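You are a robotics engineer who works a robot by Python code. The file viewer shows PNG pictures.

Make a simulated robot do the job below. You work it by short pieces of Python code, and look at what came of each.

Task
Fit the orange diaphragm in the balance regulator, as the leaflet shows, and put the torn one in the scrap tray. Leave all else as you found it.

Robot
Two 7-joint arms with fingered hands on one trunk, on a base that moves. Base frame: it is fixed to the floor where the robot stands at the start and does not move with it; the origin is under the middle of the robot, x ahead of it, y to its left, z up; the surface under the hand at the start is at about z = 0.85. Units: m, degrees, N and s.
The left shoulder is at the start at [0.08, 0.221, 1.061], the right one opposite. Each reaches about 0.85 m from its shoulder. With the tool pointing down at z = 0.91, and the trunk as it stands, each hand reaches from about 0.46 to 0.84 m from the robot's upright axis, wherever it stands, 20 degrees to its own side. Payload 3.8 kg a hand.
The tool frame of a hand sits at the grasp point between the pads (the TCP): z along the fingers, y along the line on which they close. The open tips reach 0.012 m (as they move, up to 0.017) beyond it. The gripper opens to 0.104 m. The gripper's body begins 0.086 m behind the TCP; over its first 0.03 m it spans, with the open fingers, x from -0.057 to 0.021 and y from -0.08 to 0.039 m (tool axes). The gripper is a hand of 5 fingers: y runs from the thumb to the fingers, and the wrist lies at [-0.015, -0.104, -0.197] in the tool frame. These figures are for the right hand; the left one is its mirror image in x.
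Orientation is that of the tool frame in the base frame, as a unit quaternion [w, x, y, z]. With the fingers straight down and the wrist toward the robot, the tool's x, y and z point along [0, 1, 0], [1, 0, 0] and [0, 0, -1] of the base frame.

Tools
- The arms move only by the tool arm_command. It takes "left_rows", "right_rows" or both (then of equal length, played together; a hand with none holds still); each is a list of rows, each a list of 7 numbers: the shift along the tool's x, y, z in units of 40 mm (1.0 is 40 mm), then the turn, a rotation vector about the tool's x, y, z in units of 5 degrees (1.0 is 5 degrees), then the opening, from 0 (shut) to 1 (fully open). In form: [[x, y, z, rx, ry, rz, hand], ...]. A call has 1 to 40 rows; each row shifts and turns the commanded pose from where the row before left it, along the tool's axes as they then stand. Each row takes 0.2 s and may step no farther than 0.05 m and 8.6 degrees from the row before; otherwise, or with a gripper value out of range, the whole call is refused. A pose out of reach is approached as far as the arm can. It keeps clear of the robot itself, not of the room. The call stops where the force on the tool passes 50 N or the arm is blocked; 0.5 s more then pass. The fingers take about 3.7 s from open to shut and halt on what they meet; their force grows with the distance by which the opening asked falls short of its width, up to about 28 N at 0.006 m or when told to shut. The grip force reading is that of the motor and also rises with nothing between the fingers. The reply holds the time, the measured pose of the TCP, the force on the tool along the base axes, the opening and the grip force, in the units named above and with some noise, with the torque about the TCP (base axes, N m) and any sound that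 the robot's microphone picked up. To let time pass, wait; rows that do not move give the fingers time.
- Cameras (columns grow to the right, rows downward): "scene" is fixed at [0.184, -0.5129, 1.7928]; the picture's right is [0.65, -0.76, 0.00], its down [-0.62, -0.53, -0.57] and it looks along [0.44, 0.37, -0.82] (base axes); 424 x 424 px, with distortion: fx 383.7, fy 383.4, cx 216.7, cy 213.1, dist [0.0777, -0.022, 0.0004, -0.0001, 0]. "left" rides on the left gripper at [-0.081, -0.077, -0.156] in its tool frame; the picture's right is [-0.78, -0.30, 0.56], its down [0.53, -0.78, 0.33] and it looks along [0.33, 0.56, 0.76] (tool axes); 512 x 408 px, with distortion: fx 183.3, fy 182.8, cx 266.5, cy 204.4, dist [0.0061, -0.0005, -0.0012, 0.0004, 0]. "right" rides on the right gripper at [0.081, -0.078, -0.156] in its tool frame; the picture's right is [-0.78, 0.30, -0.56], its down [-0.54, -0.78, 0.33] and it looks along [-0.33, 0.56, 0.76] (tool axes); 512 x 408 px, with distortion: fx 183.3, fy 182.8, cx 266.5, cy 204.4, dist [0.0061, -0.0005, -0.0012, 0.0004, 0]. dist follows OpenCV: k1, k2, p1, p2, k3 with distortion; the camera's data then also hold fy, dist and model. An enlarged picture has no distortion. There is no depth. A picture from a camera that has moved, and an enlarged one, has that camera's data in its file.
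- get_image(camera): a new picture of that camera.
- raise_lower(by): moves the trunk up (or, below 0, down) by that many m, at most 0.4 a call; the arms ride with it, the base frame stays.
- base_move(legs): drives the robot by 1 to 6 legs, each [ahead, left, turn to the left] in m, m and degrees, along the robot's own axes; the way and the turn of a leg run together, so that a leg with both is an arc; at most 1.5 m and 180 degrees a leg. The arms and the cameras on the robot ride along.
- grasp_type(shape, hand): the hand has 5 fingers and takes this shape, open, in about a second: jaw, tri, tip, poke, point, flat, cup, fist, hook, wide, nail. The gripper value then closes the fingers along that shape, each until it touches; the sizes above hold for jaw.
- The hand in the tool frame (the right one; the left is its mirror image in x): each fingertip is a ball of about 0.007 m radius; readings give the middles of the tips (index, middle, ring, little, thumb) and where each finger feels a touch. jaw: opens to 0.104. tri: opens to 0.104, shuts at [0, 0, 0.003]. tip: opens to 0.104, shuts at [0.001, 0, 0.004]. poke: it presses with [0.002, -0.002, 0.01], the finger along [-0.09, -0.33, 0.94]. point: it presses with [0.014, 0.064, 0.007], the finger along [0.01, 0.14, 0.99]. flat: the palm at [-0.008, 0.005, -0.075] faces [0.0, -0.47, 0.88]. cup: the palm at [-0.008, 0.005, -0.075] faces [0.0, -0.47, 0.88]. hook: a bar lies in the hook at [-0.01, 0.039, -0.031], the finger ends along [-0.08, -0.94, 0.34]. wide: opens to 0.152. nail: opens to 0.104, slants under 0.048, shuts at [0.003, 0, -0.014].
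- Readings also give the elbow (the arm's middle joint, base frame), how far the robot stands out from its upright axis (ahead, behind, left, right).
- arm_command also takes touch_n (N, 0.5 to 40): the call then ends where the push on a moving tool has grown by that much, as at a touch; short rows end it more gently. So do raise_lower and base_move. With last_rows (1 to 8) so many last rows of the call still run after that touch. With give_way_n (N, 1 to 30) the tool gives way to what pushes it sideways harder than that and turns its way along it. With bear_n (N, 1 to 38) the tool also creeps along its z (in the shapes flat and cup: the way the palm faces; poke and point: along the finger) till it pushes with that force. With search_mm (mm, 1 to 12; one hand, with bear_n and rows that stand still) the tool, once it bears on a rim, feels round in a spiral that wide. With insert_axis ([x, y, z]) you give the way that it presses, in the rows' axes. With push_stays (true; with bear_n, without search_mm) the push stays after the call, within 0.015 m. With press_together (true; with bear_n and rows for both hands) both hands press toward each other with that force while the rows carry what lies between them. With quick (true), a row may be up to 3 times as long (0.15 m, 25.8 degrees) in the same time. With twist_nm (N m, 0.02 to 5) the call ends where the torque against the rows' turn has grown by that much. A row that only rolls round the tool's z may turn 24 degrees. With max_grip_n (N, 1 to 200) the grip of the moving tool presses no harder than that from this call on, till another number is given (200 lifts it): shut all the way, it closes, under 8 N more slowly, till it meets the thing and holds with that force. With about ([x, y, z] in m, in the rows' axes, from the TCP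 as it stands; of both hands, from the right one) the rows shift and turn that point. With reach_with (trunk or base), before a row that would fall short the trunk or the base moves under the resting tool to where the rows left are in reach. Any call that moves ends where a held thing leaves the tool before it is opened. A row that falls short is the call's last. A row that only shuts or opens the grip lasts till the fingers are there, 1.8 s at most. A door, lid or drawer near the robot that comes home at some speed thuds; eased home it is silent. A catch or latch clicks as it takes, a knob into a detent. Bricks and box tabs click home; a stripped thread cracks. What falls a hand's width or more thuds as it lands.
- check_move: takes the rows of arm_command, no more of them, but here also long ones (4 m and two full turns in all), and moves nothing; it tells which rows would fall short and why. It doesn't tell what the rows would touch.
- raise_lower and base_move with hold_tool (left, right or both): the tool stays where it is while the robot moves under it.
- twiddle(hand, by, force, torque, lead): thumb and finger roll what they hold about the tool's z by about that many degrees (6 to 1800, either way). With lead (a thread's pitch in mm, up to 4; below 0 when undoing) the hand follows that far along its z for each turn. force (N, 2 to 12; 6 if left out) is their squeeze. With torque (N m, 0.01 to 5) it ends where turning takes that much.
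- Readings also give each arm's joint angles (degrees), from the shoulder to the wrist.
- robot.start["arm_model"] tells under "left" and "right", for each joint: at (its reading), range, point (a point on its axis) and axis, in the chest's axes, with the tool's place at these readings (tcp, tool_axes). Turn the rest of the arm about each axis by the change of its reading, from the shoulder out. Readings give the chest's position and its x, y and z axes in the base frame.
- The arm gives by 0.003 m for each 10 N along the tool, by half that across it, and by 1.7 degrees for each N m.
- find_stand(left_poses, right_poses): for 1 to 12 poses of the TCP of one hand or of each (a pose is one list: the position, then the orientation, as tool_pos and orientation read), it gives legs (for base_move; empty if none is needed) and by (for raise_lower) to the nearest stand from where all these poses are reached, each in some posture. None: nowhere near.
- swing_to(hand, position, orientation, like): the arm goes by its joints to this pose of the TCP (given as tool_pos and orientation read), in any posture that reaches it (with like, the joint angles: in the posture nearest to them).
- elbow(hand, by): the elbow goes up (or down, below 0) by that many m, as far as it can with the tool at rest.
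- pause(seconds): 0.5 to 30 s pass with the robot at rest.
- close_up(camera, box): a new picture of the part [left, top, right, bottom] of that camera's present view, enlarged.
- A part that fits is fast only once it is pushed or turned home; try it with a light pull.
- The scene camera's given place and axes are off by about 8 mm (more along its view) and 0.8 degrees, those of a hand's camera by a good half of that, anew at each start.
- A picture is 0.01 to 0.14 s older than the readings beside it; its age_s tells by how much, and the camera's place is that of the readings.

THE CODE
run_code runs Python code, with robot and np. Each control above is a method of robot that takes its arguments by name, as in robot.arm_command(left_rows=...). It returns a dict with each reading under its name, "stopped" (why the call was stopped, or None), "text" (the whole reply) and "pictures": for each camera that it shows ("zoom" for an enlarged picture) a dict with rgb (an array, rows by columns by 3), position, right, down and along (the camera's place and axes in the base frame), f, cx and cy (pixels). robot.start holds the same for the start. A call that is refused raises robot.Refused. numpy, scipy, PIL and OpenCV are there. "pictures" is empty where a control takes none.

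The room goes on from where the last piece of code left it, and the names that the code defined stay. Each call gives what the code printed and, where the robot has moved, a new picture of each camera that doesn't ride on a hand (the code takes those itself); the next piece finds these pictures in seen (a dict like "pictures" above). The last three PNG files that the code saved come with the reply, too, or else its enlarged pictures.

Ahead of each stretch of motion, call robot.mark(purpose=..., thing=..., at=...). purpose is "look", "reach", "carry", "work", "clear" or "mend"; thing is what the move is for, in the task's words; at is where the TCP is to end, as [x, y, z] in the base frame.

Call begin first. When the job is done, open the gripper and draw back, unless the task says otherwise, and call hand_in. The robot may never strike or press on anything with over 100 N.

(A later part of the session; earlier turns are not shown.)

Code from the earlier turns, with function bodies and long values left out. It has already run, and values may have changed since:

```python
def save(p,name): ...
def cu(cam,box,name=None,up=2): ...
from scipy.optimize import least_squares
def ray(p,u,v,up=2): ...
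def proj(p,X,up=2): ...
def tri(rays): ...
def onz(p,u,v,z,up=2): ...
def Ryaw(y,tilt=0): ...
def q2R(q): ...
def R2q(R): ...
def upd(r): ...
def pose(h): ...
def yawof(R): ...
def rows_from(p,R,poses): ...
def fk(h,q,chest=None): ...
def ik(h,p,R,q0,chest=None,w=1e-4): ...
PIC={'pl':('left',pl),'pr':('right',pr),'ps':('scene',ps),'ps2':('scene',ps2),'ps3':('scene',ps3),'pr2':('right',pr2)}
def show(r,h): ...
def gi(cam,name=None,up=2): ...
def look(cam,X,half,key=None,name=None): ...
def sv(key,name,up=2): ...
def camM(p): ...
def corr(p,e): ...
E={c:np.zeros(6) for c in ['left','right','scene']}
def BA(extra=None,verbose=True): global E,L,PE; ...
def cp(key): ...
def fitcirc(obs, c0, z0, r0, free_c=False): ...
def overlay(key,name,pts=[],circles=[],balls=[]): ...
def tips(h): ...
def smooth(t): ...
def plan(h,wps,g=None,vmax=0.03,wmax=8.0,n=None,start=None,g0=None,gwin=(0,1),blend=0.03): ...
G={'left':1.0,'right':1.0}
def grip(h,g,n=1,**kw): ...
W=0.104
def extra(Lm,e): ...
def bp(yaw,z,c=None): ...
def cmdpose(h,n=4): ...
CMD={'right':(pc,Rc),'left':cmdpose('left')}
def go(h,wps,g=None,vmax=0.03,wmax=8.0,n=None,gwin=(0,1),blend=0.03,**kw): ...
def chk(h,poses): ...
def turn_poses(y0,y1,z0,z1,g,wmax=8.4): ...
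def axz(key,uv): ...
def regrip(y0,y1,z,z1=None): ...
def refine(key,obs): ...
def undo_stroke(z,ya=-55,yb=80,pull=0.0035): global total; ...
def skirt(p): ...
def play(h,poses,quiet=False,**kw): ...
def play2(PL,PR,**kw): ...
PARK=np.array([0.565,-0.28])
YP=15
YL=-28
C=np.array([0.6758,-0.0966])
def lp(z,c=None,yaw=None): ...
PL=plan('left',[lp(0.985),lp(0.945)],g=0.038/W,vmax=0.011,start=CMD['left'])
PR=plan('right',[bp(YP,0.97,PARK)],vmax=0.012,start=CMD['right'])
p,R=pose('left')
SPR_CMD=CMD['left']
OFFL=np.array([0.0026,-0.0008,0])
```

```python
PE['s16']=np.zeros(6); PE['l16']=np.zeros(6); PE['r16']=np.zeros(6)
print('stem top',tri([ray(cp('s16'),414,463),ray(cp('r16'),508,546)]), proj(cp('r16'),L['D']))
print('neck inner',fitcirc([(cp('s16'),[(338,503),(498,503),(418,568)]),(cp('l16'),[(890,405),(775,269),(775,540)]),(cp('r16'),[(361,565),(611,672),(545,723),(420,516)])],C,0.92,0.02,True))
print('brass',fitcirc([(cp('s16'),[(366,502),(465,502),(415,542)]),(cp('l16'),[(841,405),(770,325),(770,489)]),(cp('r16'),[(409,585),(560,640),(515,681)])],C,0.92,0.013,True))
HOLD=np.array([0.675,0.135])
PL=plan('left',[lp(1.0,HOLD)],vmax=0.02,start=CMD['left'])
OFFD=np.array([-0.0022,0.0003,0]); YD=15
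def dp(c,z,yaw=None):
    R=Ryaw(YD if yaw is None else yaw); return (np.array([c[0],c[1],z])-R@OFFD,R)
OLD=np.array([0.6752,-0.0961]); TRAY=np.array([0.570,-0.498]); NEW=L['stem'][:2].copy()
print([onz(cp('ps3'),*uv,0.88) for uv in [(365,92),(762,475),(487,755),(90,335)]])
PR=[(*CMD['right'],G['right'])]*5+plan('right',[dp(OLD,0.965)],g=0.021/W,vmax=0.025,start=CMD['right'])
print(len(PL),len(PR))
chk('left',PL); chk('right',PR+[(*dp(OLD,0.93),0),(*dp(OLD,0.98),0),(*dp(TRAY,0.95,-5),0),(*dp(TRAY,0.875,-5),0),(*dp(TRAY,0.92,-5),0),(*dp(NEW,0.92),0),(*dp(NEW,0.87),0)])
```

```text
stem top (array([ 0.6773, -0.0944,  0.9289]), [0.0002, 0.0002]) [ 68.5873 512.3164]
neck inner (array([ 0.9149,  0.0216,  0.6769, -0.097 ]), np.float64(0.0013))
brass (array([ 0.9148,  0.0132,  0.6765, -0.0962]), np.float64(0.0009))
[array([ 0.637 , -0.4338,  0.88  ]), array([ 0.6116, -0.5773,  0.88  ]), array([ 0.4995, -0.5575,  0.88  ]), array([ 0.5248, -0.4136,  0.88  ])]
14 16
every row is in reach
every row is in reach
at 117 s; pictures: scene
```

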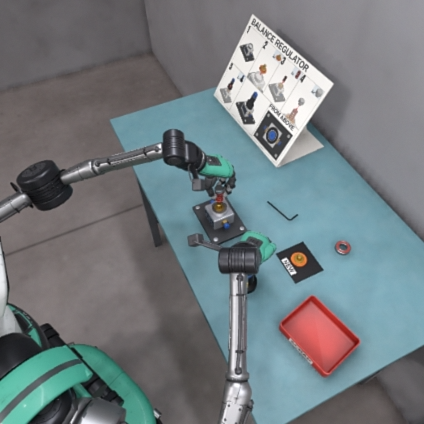

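```python
robot.mark(purpose='reach',thing='torn diaphragm',at=dp(OLD,0.93)[0].tolist())
r=play2(PL,PR)
look('right',[*C,0.90],90,'r17','a.png')
look('left',[*C,0.90],65,'l17','b.png')
gi('left','c.png')
for k in ['r17','l17']: print(k,{n:proj(cp(k),L[n]).round(1).tolist() for n in 'ABCD'})
```

```text
t 120.2 stopped: None
  * left_touch: [[-0.0032, 0.0086, 0.0044], [0.0087, 0.0077, 0.0043], -, -, [0.0003, -0.0121, 0.0029]]
  * left joints allow a turn about the tool's z of: [60.0, -110.0]
  * right joints allow a turn about the tool's z of: [90.0, -70.0]
  left [0.675  0.1319 1.0005] yaw -28.0 z [ 0.  0. -1.] F [0.7, 0.4, -0.1] T [0.0, -0.01, -0.01] w 0.0136 g 6.8
   q [98.6, 32.1, -57.5, 75.0, 70.3, -80.6, 9.5] tips [[-0.0061, 0.0128, 0.0042], [0.0119, 0.0121, 0.0048], [0.0274, 0.006, 0.0006], [0.0429, 0.0086, -0.0112], [-0.001, -0.017, 0.0027]]
  right [ 0.6743 -0.0939  0.9643] yaw 15.1 z [ 0.  0. -1.] F [0.8, 1.1, -0.6] T [-0.01, 0.04, 0.02] w 0.0195 g 0.0
   q [97.0, 28.9, -62.8, 79.4, 60.3, -80.0, 29.8] tips [[0.006, 0.0185, 0.0045], [-0.011, 0.0168, 0.0032], [-0.0276, 0.0172, 0.001], [-0.0432, 0.0216, -0.012], [-0.0008, -0.0183, 0.0032]]
cmd [0.6748 0.1319 1.0003] [ 0.6743 -0.0939  0.9646]
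r17 {'A': [501.6, 176.8], 'B': [676.9, 572.7], 'C': [420.3, 760.5], 'D': [218.5, 273.3]}
l17 {'A': [149.4, 650.4], 'B': [689.9, 236.9], 'C': [1097.0, 431.1], 'D': [411.0, 890.5]}
at 120 s; pictures: scene, a.png, b.png, c.png
```

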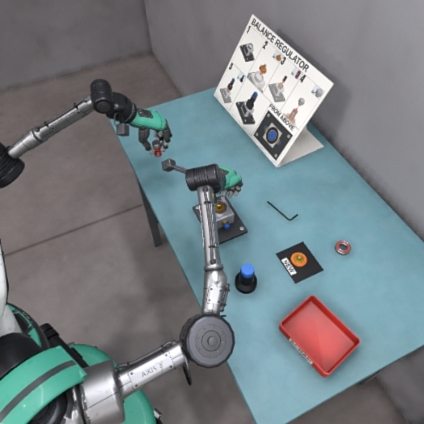

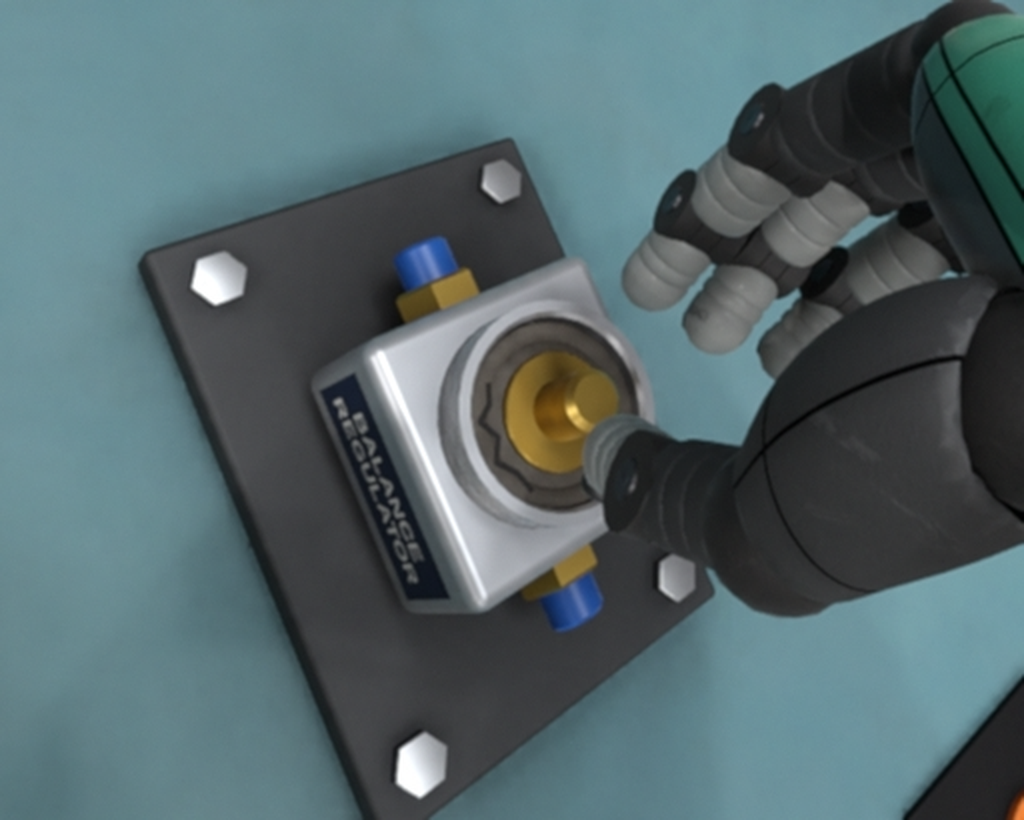

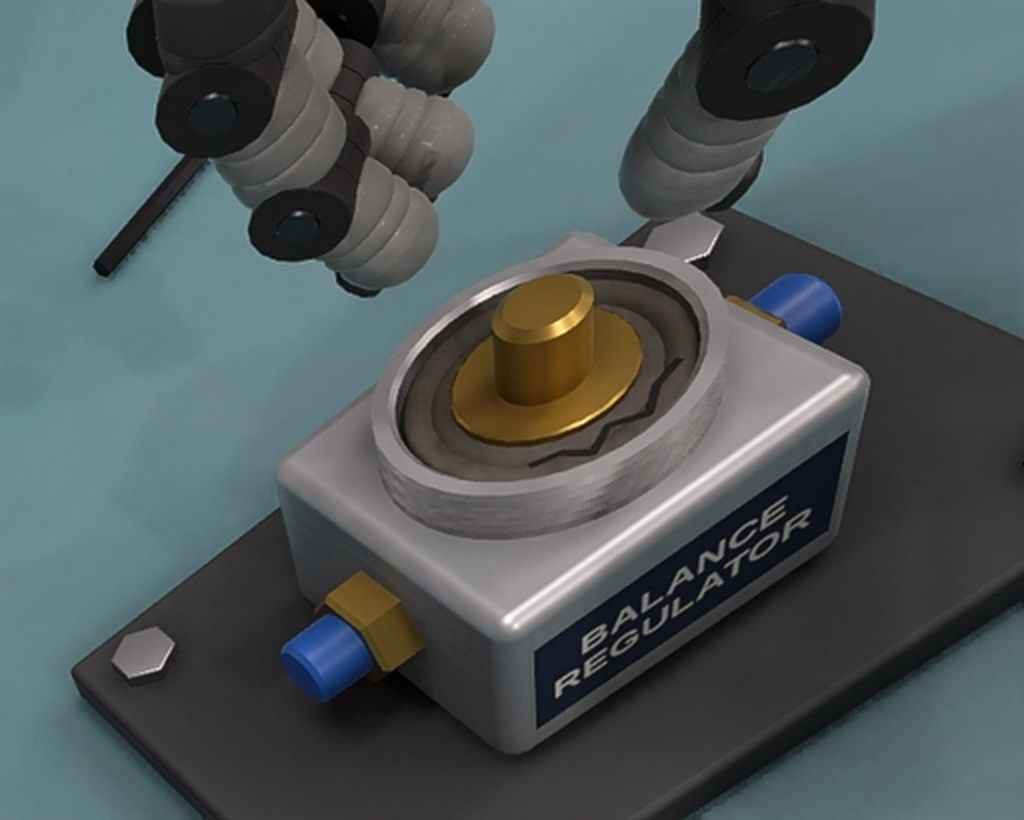

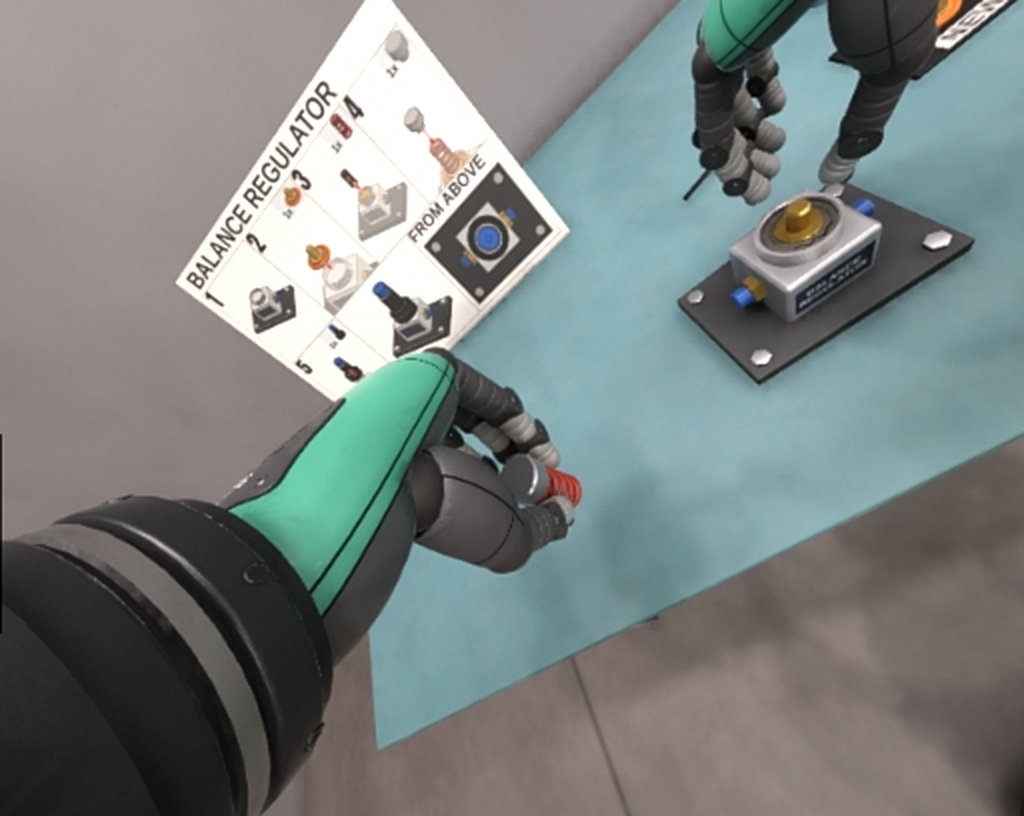

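```python
def refine(key,obs,sp=0.0007):
    c,p=PIC[key]
    def f(x):
        q=corr(p,E[c]+x)
        return np.r_[(proj(q,np.array([L[n] for n in obs]))-np.array(list(obs.values()))).ravel(),x[:3]/sp,x[3:]/np.radians(0.12)]
    s=least_squares(f,np.zeros(6),x_scale=0.001); PE[key]=s.x
    return np.abs(s.fun[:-6]).max().round(1),camM(p)@s.x[:3],np.degrees(s.x[3:])
print(refine('r17',dict(A=(501.5,181),B=(676,578),C=(421,764.5),D=(219.5,278))))
print(refine('l17',dict(A=(143,652),B=(684,239))))
print('stem top',tri([ray(cp('s16'),414,463),ray(cp('r17'),596,398),ray(cp('l17'),543,302)]))
print('neck inner',fitcirc([(cp('s16'),[(337,501),(499,501),(418,568)]),(cp('l17'),[(388,412),(712,325),(500,482),(610,259),(640,425)]),(cp('r17'),[(471,405),(552,312),(560,511)])],C,0.92,0.02,True))
print('neck outer',fitcirc([(cp('s16'),[(324,501),(511,501)]),(cp('l17'),[(372,415),(728,322),(500,501),(615,246),(650,440)]),(cp('r17'),[(459,405),(552,299),(655,410)])],C,0.92,0.02,True))
print('brass',fitcirc([(cp('s16'),[(366,502),(465,502),(415,542)]),(cp('l17'),[(453,395),(642,345),(515,439)]),(cp('r17'),[(507,410),(560,352),(557,472)])],C,0.92,0.013,True))
overlay('l17','a.png',balls=[(t,0.007) for t in tips('right')])
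overlay('r17','b.png',balls=[(t,0.007) for t in tips('right')])
```

```text
(np.float64(1.1), array([0.0001, 0.0006, 0.0005]), array([ 0.1077,  0.0058, -0.0139]))
(np.float64(0.9), array([-0.0003, -0.0006, -0.0004]), array([-0.0015,  0.0843, -0.017 ]))
stem top (array([ 0.6755, -0.0959,  0.9328]), [0.0003, 0.0002, 0.0002])
neck inner (array([ 0.9166,  0.0221,  0.6765, -0.0967]), np.float64(0.0013))
neck outer (array([ 0.9168,  0.0249,  0.6766, -0.0961]), np.float64(0.0009))
brass (array([ 0.916 ,  0.0132,  0.6756, -0.0964]), np.float64(0.0005))
at 120 s; pictures: a.png, b.png
```

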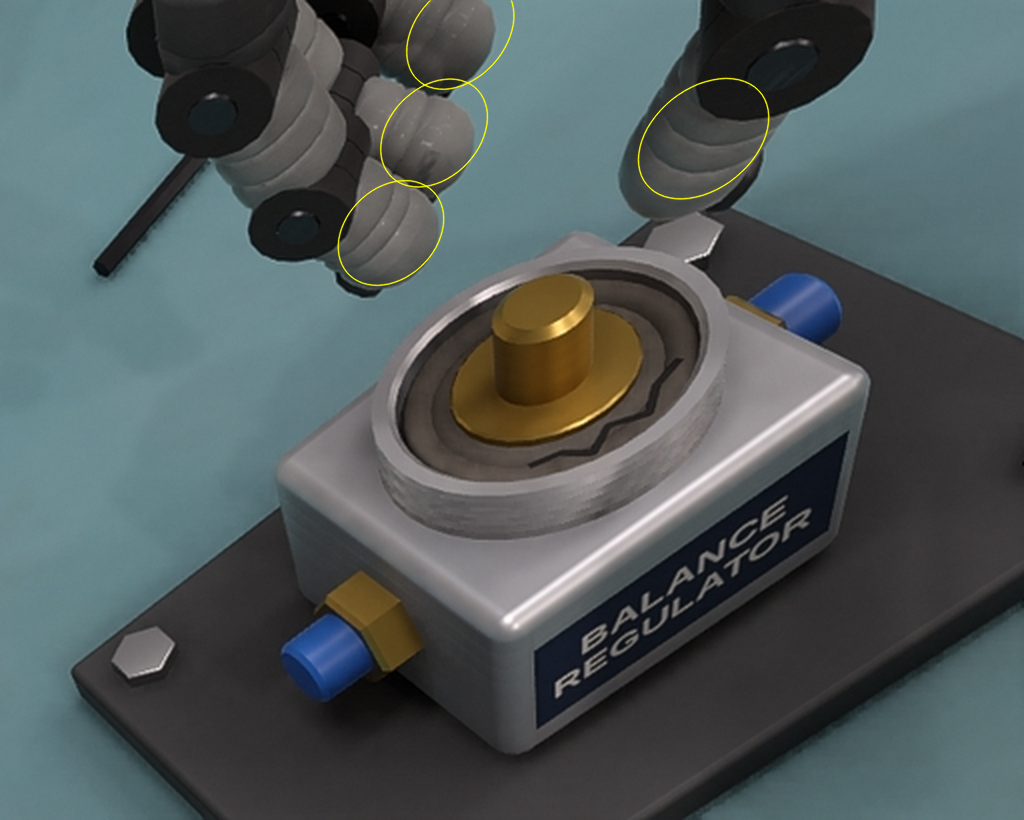

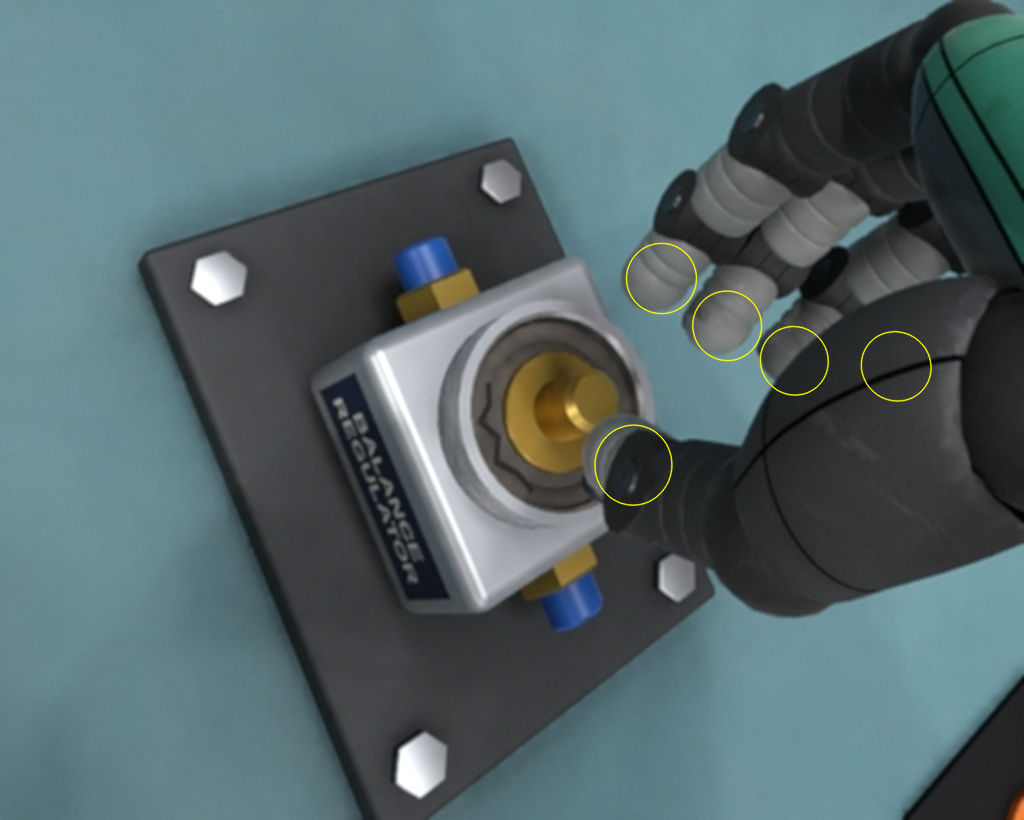

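```python
OLD=np.array([0.6755,-0.0962]); SEAT=np.array([0.6762,-0.0966])
robot.mark(purpose='reach',thing='torn diaphragm',at=dp(OLD,0.9298)[0].tolist())
r=go('right',[dp(OLD,0.9298)],vmax=0.007,touch_n=4)
assert not r['stopped']
r=grip('right',0.0,n=2,max_grip_n=6)
PIC['r18']=('right',cu('right',[200,200,330,304],'a.png'))
PIC['l18']=('left',cu('left',[335,62,465,166],'b.png'))
```

```text
t 122.3 stopped: None
  * left_touch: [[-0.0031, 0.008, 0.0042], [0.0084, 0.0089, 0.0054], -, -, [0.0011, -0.012, 0.0028]]
  * right_touch: [[0.0102, 0.0181, 0.012], -, -, -, -]
  * right joints allow a turn about the tool's z of: [100.0, -70.0]
  right [ 0.6752 -0.094   0.9312] yaw 15.1 z [ 0.0012  0.0016 -1.    ] F [1.1, -0.1, 0.8] T [0.01, -0.02, -0.01] w 0.0197 g 0.0
   q [94.7, 30.5, -65.3, 81.2, 59.3, -76.3, 31.3] tips [[0.006, 0.0185, 0.0045], [-0.011, 0.0168, 0.0032], [-0.0276, 0.0172, 0.001], [-0.0432, 0.0216, -0.012], [-0.0008, -0.0183, 0.0032]]
   cmd [ 0.6746 -0.0942  0.9298] yaw 15.0 aim [ 0.6746 -0.0942  0.9298]
t 124.2 stopped: None
  * left_mean force: [0.16, 0.14, -0.72]
  * left_touch: [[-0.0031, 0.0076, 0.0037], [0.0091, 0.0084, 0.005], -, -, [0.0022, -0.0119, 0.003]]
  * right_mean force: [0.17, 0.11, 0.87]
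  * right_touch: [[0.002, 0.0042, 0.005], [-0.0073, 0.0064, 0.0038], -, -, [-0.0019, -0.0064, 0.0019]]
  * right joints allow a turn about the tool's z of: [100.0, -70.0]
  right [ 0.6743 -0.0936  0.93  ] yaw 15.1 z [ 0.0012  0.0016 -1.    ] F [-0.8, 1.9, 0.7] T [0.0, 0.0, 0.0] w 0.0067 g 4.6
   q [94.7, 30.4, -65.3, 81.2, 59.4, -76.3, 31.3] tips [[0.0055, 0.0062, 0.0033], [-0.0115, 0.0118, 0.004], [-0.028, 0.0045, 0.0015], [-0.043, 0.0055, -0.0124], [0.001, -0.0107, 0.0019]]
at 124 s; pictures: scene, a.png, b.png
```

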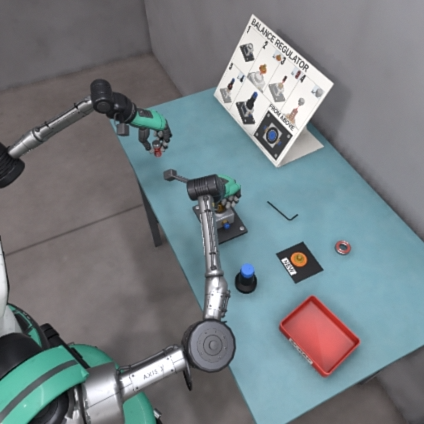

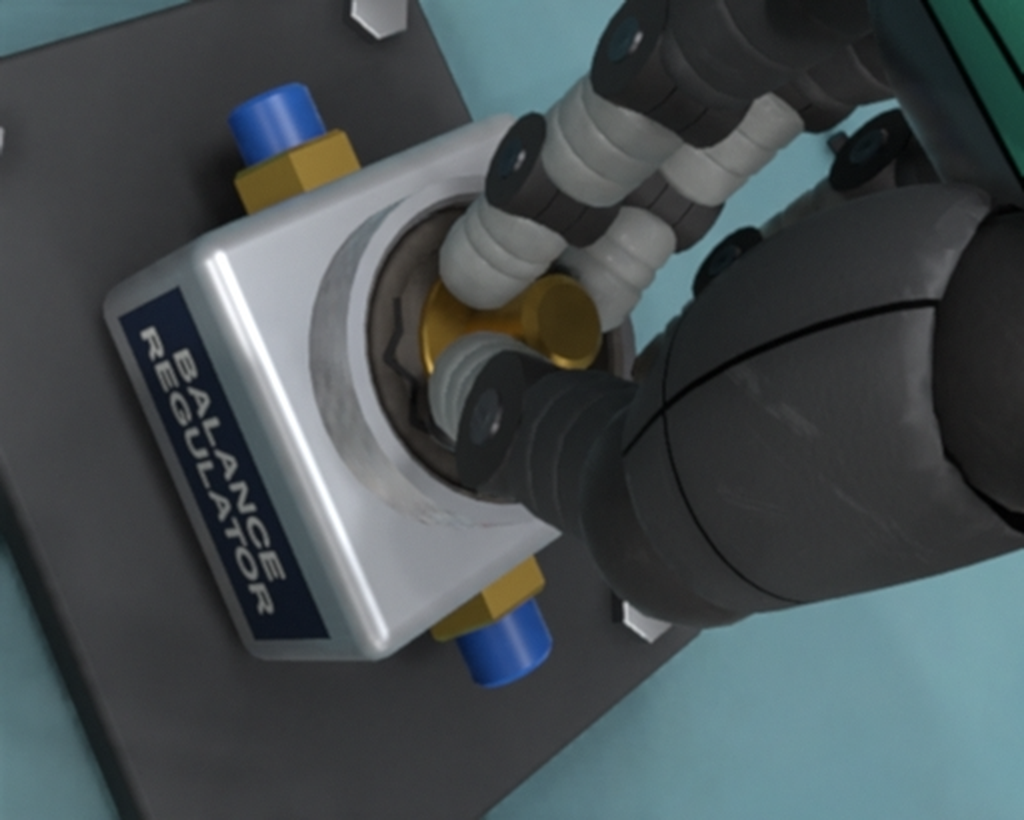

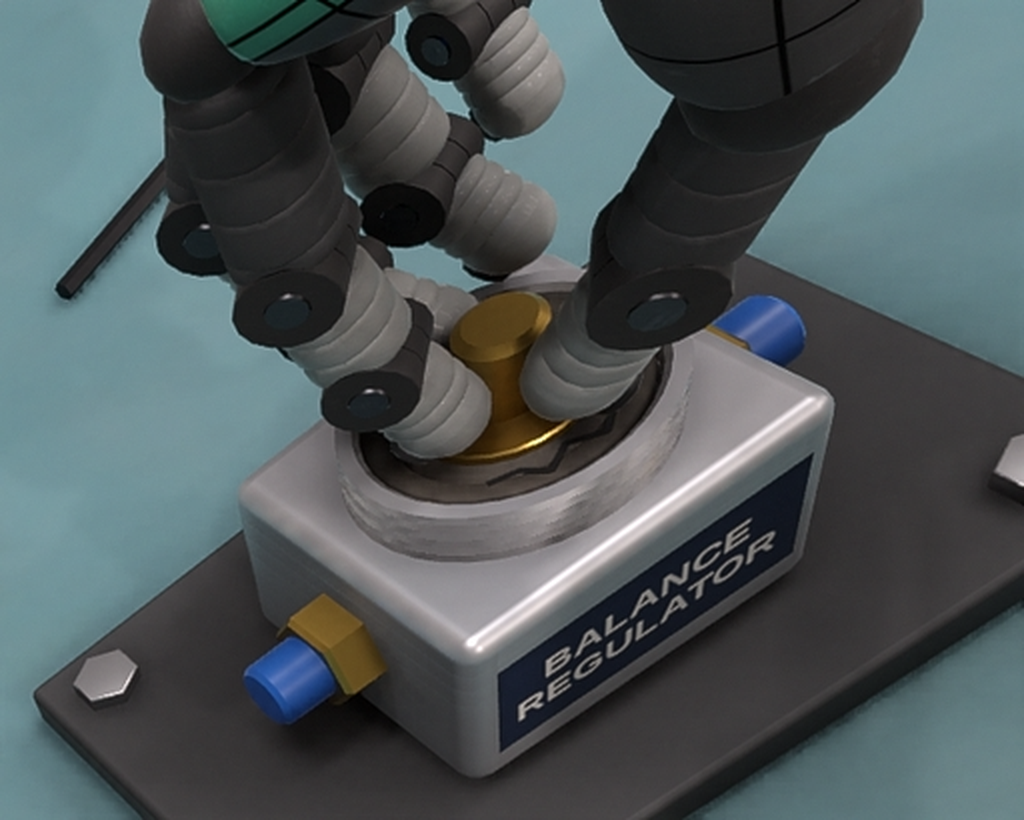

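```python
CMD['right']=cmdpose('right')
robot.mark(purpose='carry',thing='torn diaphragm',at=dp(TRAY,0.875,-5)[0].tolist())
r=go('right',[dp(OLD,0.975)],vmax=0.008)
PIC['r19']=('right',cu('right',[160,200,320,328],'a.png'))
PIC['l19']=('left',cu('left',[335,42,465,146],'b.png'))
```

```text
t 126.2 stopped: None
  * left_touch: [[-0.003, 0.0074, 0.0042], [0.0092, 0.0083, 0.0053], -, -, [0.0019, -0.012, 0.0038]]
  * right_touch: [[-0.0006, 0.0029, 0.0039], [-0.0093, 0.0057, 0.0032], -, -, [-0.004, -0.0049, 0.0027]]
  * right joints allow a turn about the tool's z of: [90.0, -70.0]
  right [ 0.6753 -0.094   0.9748] yaw 15.1 z [ 0.0012  0.0016 -1.    ] F [0.1, 0.2, -0.3] T [0.01, 0.01, 0.03] w 0.0064 g 3.8
   q [98.7, 28.7, -63.1, 78.6, 61.3, -80.5, 29.5] tips [[0.0054, 0.0045, 0.0046], [-0.0106, 0.0106, 0.0035], [-0.0282, 0.0027, 0.0007], [-0.0421, 0.0051, -0.0118], [0.0009, -0.0109, 0.0015]]
   cmd [ 0.6748 -0.0943  0.975 ] yaw 15.0 aim [ 0.6746 -0.0942  0.975 ]
at 126 s; pictures: scene, a.png, b.png
```

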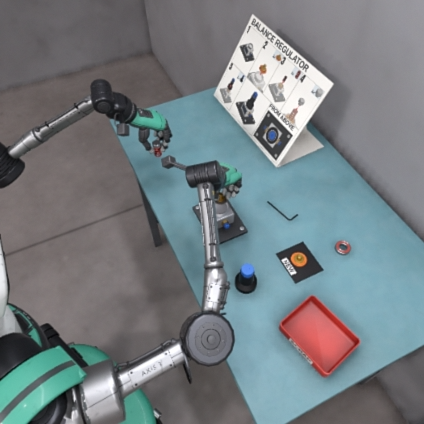

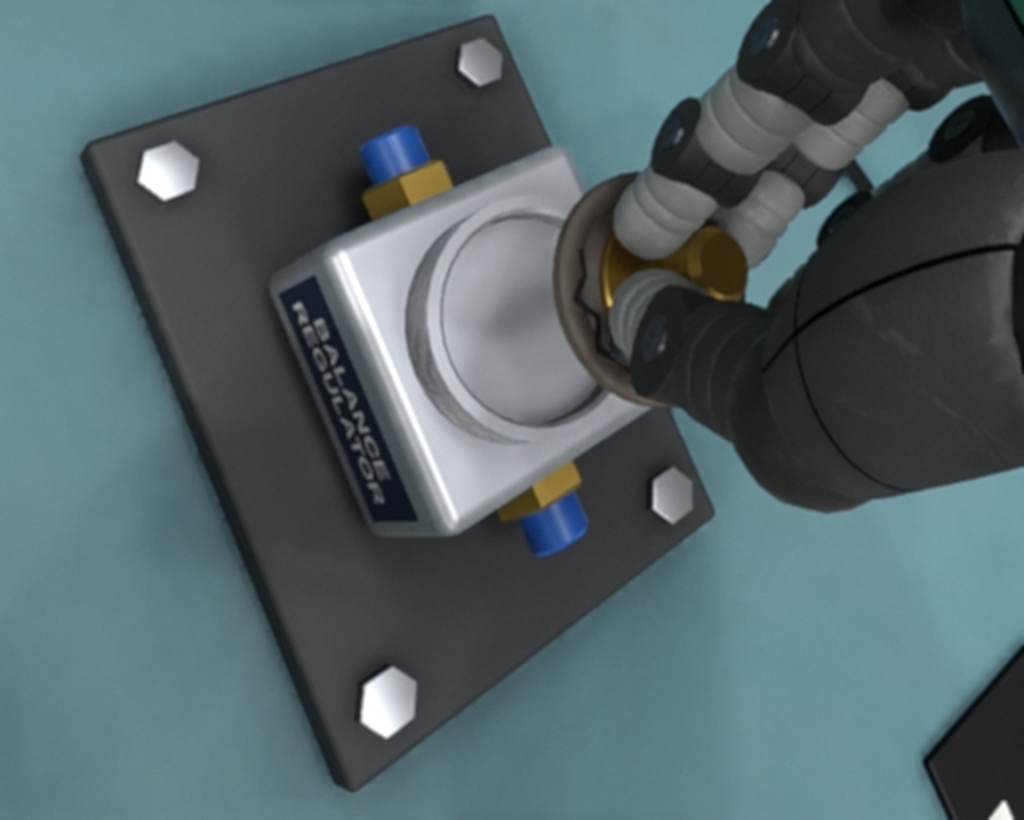

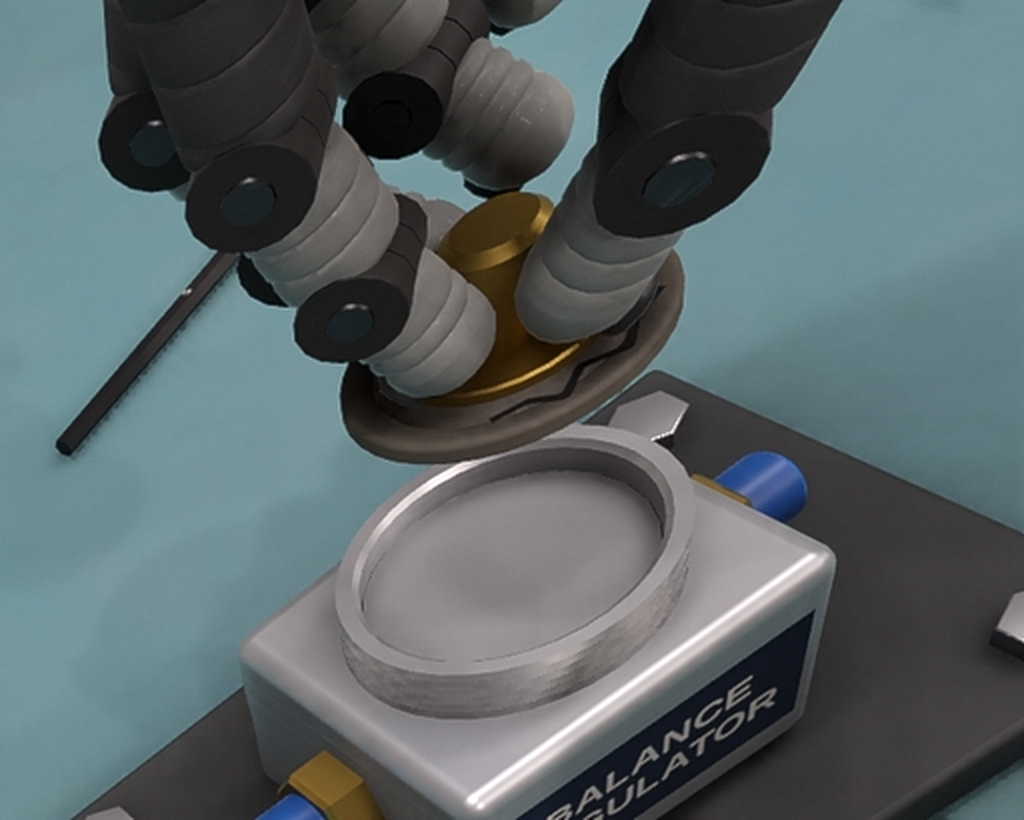

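```python
r=upd(robot.pause(seconds=1.0)); show(r,'right')
PIC['r20']=('right',cu('right',[160,200,320,328],'a.png'))
PIC['l20']=('left',cu('left',[335,42,465,146],'b.png'))
```

```text
t 127.2 stopped: None
  * left_mean force: [-0.01, -0.25, -0.82]
  * left_touch: [[-0.0031, 0.0079, 0.004], [0.0097, 0.0083, 0.0054], -, -, [0.002, -0.0123, 0.0034]]
  * right_mean force: [0.11, -0.07, -0.15]
  * right_touch: [[0.0009, 0.002, 0.0036], [-0.0085, 0.0062, 0.0032], -, -, [-0.003, -0.0052, 0.0029]]
  right [ 0.6753 -0.094   0.9745] yaw 15.1 z [ 0.  0. -1.] F [0.7, -0.1, 0.4] T [0.03, 0.02, 0.01] w 0.0068 g 4.5
   q [98.7, 28.7, -63.1, 78.6, 61.3, -80.5, 29.5] tips [[0.0054, 0.0045, 0.0046], [-0.0106, 0.0106, 0.0035], [-0.0282, 0.0027, 0.0007], [-0.0421, 0.0051, -0.0118], [0.0009, -0.0109, 0.0015]]
at 127 s; pictures: scene, a.png, b.png
```

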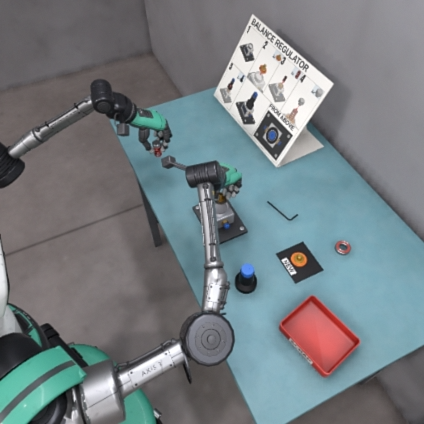

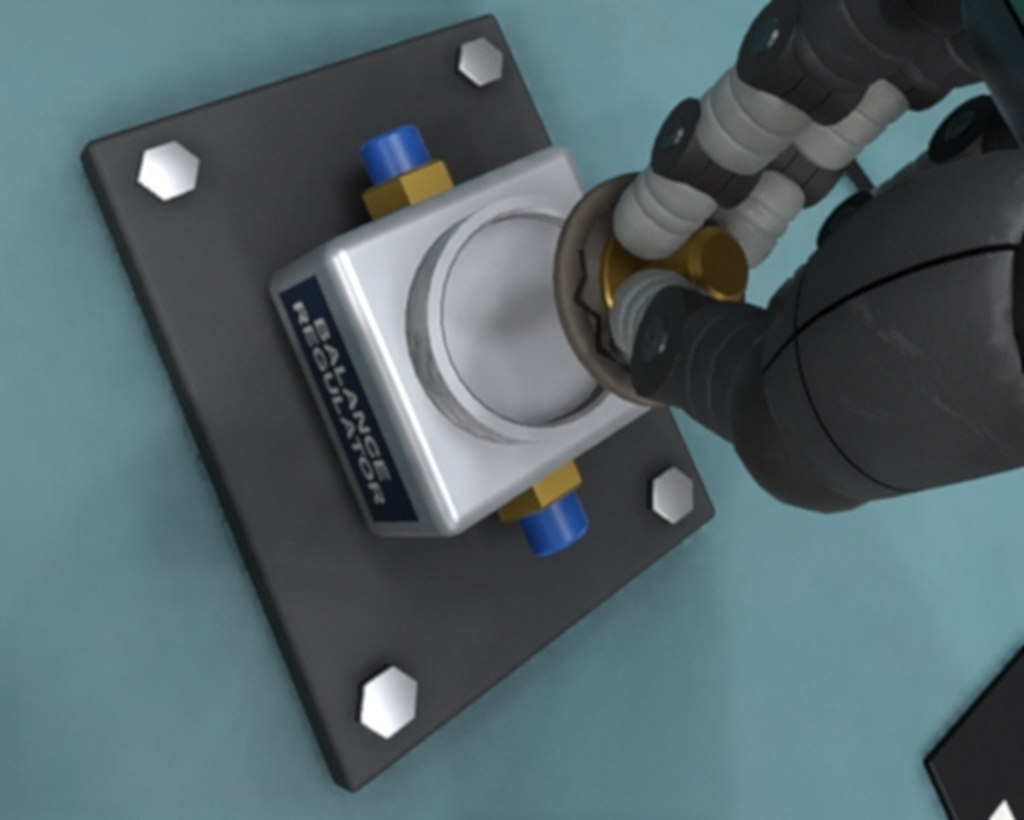

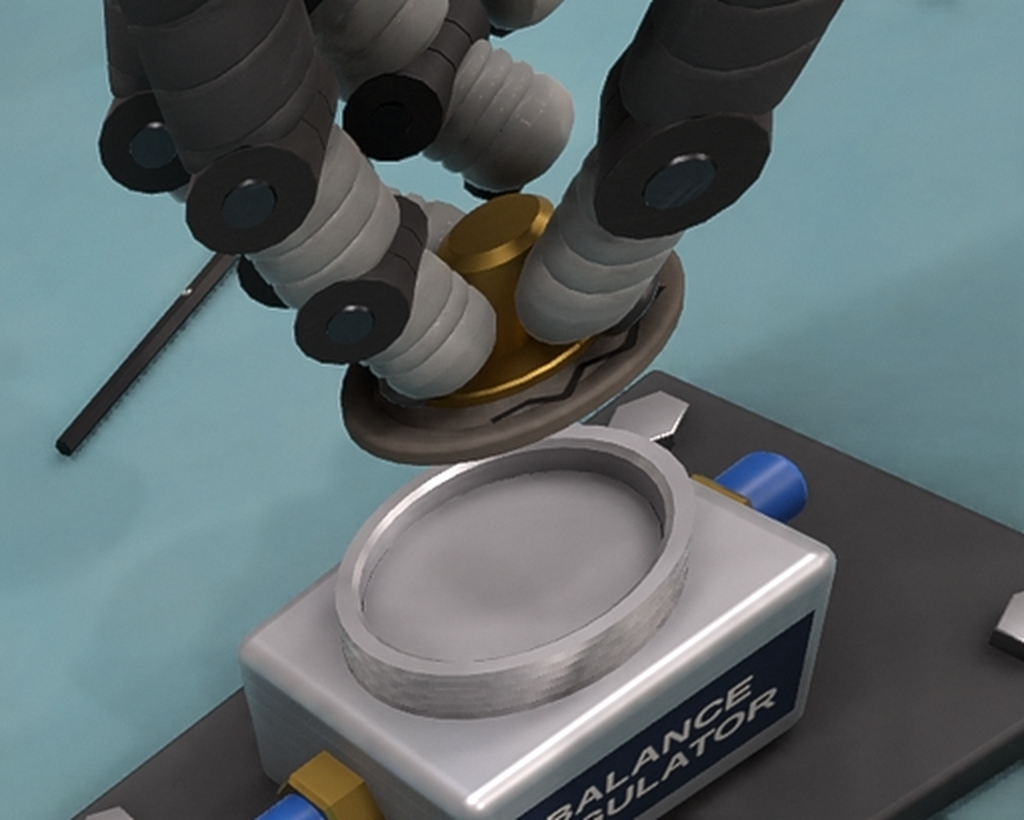

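```python
TRAY=np.array([0.572,-0.482]); YT=0
CMD['right']=cmdpose('right')
P=plan('right',[dp(OLD+(TRAY-OLD)*0.55+[0.012,0],0.98,6),dp(TRAY,0.96,YT),dp(TRAY,0.888,YT)],vmax=0.03,start=CMD['right'],blend=0.05)
chk('right',P+[(*dp(TRAY,0.875,YT),0),(*dp(TRAY,0.92,YT),0),(*dp(NEW,0.92,0),0),(*dp(NEW,0.87,0),0),(*dp(NEW,0.96,0),0),(*dp(SEAT,0.96),0),(*dp(SEAT,0.93),0)])
robot.mark(purpose='carry',thing='torn diaphragm',at=dp(TRAY,0.875,YT)[0].tolist())
r=play('right',P)
assert not r['stopped']
r=go('right',[dp(TRAY,0.872,YT)],vmax=0.003,touch_n=1.5)
PIC['r21']=('right',cu('right',[160,200,320,328],'a.png'))
```

```text
every row is in reach
t 131.3 stopped: None
  * left_touch: [[-0.0022, 0.008, 0.0036], [0.0088, 0.0075, 0.0046], -, -, [0.0006, -0.0126, 0.0028]]
  * right_touch: [[0.0003, 0.002, 0.0041], [-0.0091, 0.0061, 0.0042], -, -, [-0.0026, -0.005, 0.0028]]
  * right joints allow a turn about the tool's z of: [150.0, -90.0]
  right [ 0.5708 -0.48    0.8885] yaw 0.2 z [-0.0014 -0.0042 -1.    ] F [-0.9, 0.1, -0.6] T [0.02, 0.01, 0.01] w 0.0045 g 4.1
   q [74.9, 83.1, -54.4, 92.0, 81.4, -60.2, 8.6] tips [[0.0059, 0.0046, 0.0037], [-0.0122, 0.0109, 0.0044], [-0.0282, 0.0027, 0.0007], [-0.0421, 0.0051, -0.0118], [0.0001, -0.0117, 0.0033]]
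   cmd [ 0.5717 -0.4798  0.8886] yaw 0.0 aim [ 0.5717 -0.4798  0.888 ]
t 134.5 stopped: stopped in row 8 (right hand): the force on the tool changed by as much as was asked; the commanded pose now lies on the row's line, as far along as the tool got
  * left_touch: [[-0.0015, 0.0091, 0.0055], [0.0086, 0.0081, 0.0047], -, -, [0.0009, -0.0112, 0.003]]
  * right_touch: [[0.0008, 0.0018, 0.0034], [-0.0094, 0.0059, 0.0038], -, -, [-0.0029, -0.0057, 0.0035]]
  * right joints allow a turn about the tool's z of: [160.0, -90.0]
  * stopped in row 8 (right hand): the force on the tool changed by as much as was asked; the commanded pose now lies on the row's line, as far along as the tool got
  right [ 0.572  -0.4805  0.872 ] yaw 0.2 z [-0.0014 -0.0042 -1.    ] F [-1.5, -0.1, 0.2] T [-0.02, 0.01, -0.01] w 0.0038 g 4.2
   q [73.3, 83.0, -55.1, 91.8, 81.0, -57.8, 8.8] tips [[0.0057, 0.0048, 0.0047], [-0.0105, 0.0106, 0.0043], [-0.0282, 0.0027, 0.0007], [-0.0421, 0.0051, -0.0118], [-0.0002, -0.0119, 0.0025]]
   cmd [ 0.5713 -0.4798  0.8725] yaw 0.0 aim [ 0.5717 -0.4798  0.872 ]
at 134 s; pictures: scene, a.png
```

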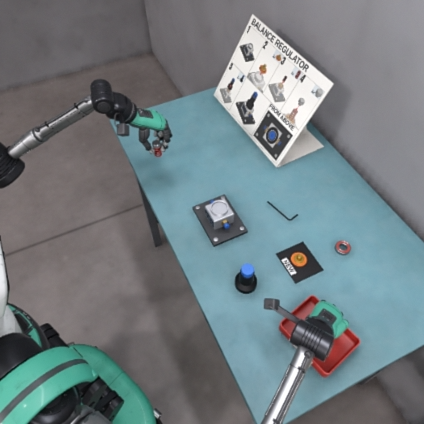

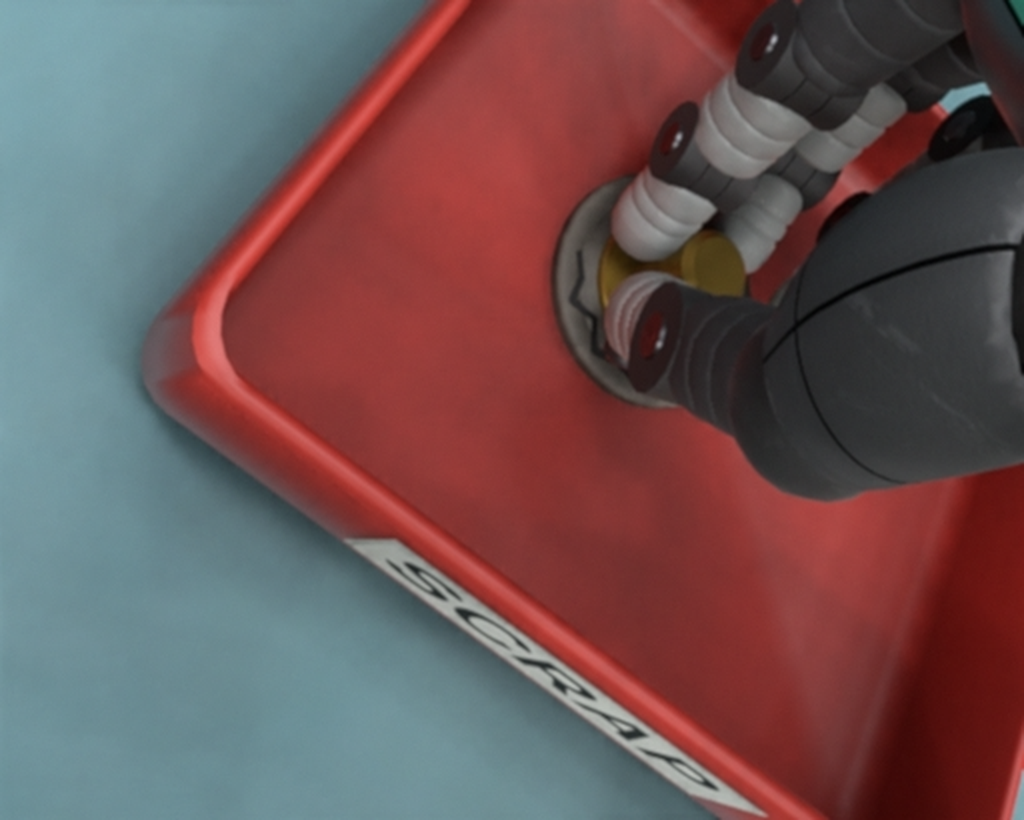

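```python
PIC['s_seat']=('scene',cu('scene',[184,174,254,244],'c.png'))
robot.mark(purpose='clear',thing='torn diaphragm',at=dp(TRAY,0.925,YT)[0].tolist())
r=play('right',[(*CMD['right'],0.028/W)]+plan('right',[dp(TRAY,0.90,YT),dp(TRAY+[0.01,0.01],0.925,YT)],vmax=0.015,start=CMD['right'],g0=0.028/W))
robot.mark(purpose='reach',thing='orange diaphragm',at=[*NEW.tolist(),0.871])
r=upd(robot.grasp_type(shape='tip',hand='right')); G['right']=1.0; CMD['right']=cmdpose('right')
OFFD=np.array([0.0005,0.0,0])
r=go('right',[dp(NEW-[0.02,0.02],0.925,13),dp(NEW,0.900,15)],g=0.024/W,n=15)
PIC['r22']=('right',cu('right',[160,190,320,318],'a.png'))
PIC['s22']=('scene',cu('scene',[255,225,375,385],'b.png'))
print({n:proj(cp('r22'),L[n]).round(1).tolist() for n in ['n1','n2','n3','n4','stem','k1']})
```

```text
t 137.2 stopped: None
  * left_touch: [[-0.0018, 0.0091, 0.0043], [0.0082, 0.008, 0.0048], -, -, [0.0013, -0.0122, 0.003]]
  * right joints allow a turn about the tool's z of: [150.0, -80.0]
  right [ 0.5823 -0.4698  0.9252] yaw 0.2 z [-0.0014 -0.0042 -1.    ] F [-0.1, 0.2, -0.1] T [-0.03, 0.0, 0.03] w 0.0269 g 0.1
   q [78.6, 79.1, -51.0, 90.1, 79.3, -67.4, 9.1] tips [[0.006, 0.0207, 0.0029], [-0.0111, 0.0209, 0.0047], [-0.0276, 0.0221, 0.0019], [-0.0425, 0.0232, -0.0126], [0.0004, -0.0233, 0.0032]]
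   cmd [ 0.5817 -0.4699  0.9251] yaw 0.0 aim [ 0.5817 -0.4698  0.925 ]
t 141.8 stopped: None
  * left_touch: [[-0.0019, 0.0092, 0.0036], [0.0096, 0.0077, 0.0045], -, -, [0.0007, -0.0121, 0.0026]]
  * right joints allow a turn about the tool's z of: [100.0, -30.0]
  right [ 0.7163 -0.3481  0.8985] yaw 15.1 z [-0.0044  0.0008 -1.    ] F [-0.6, 0.5, 0.7] T [0.0, 0.01, 0.0] w 0.0257 g 0.0
   q [89.6, 45.4, -55.8, 60.3, 72.7, -68.4, -6.2] tips [[0.0, 0.0188, 0.0035], [-0.0092, -0.0035, -0.0472], [-0.0254, -0.0066, -0.0546], [-0.0367, -0.0089, -0.0615], [0.0006, -0.0216, 0.003]]
   cmd [ 0.7154 -0.3482  0.8994] yaw 15.0 aim [ 0.7153 -0.3483  0.9   ]
{'n1': [393.1, 327.7], 'n2': [312.7, 363.9], 'n3': [427.2, 634.0], 'n4': [503.2, 583.1], 'stem': [605.9, 346.2], 'k1': [621.7, 102.2]}
at 142 s; pictures: scene, c.png, a.png, b.png
```

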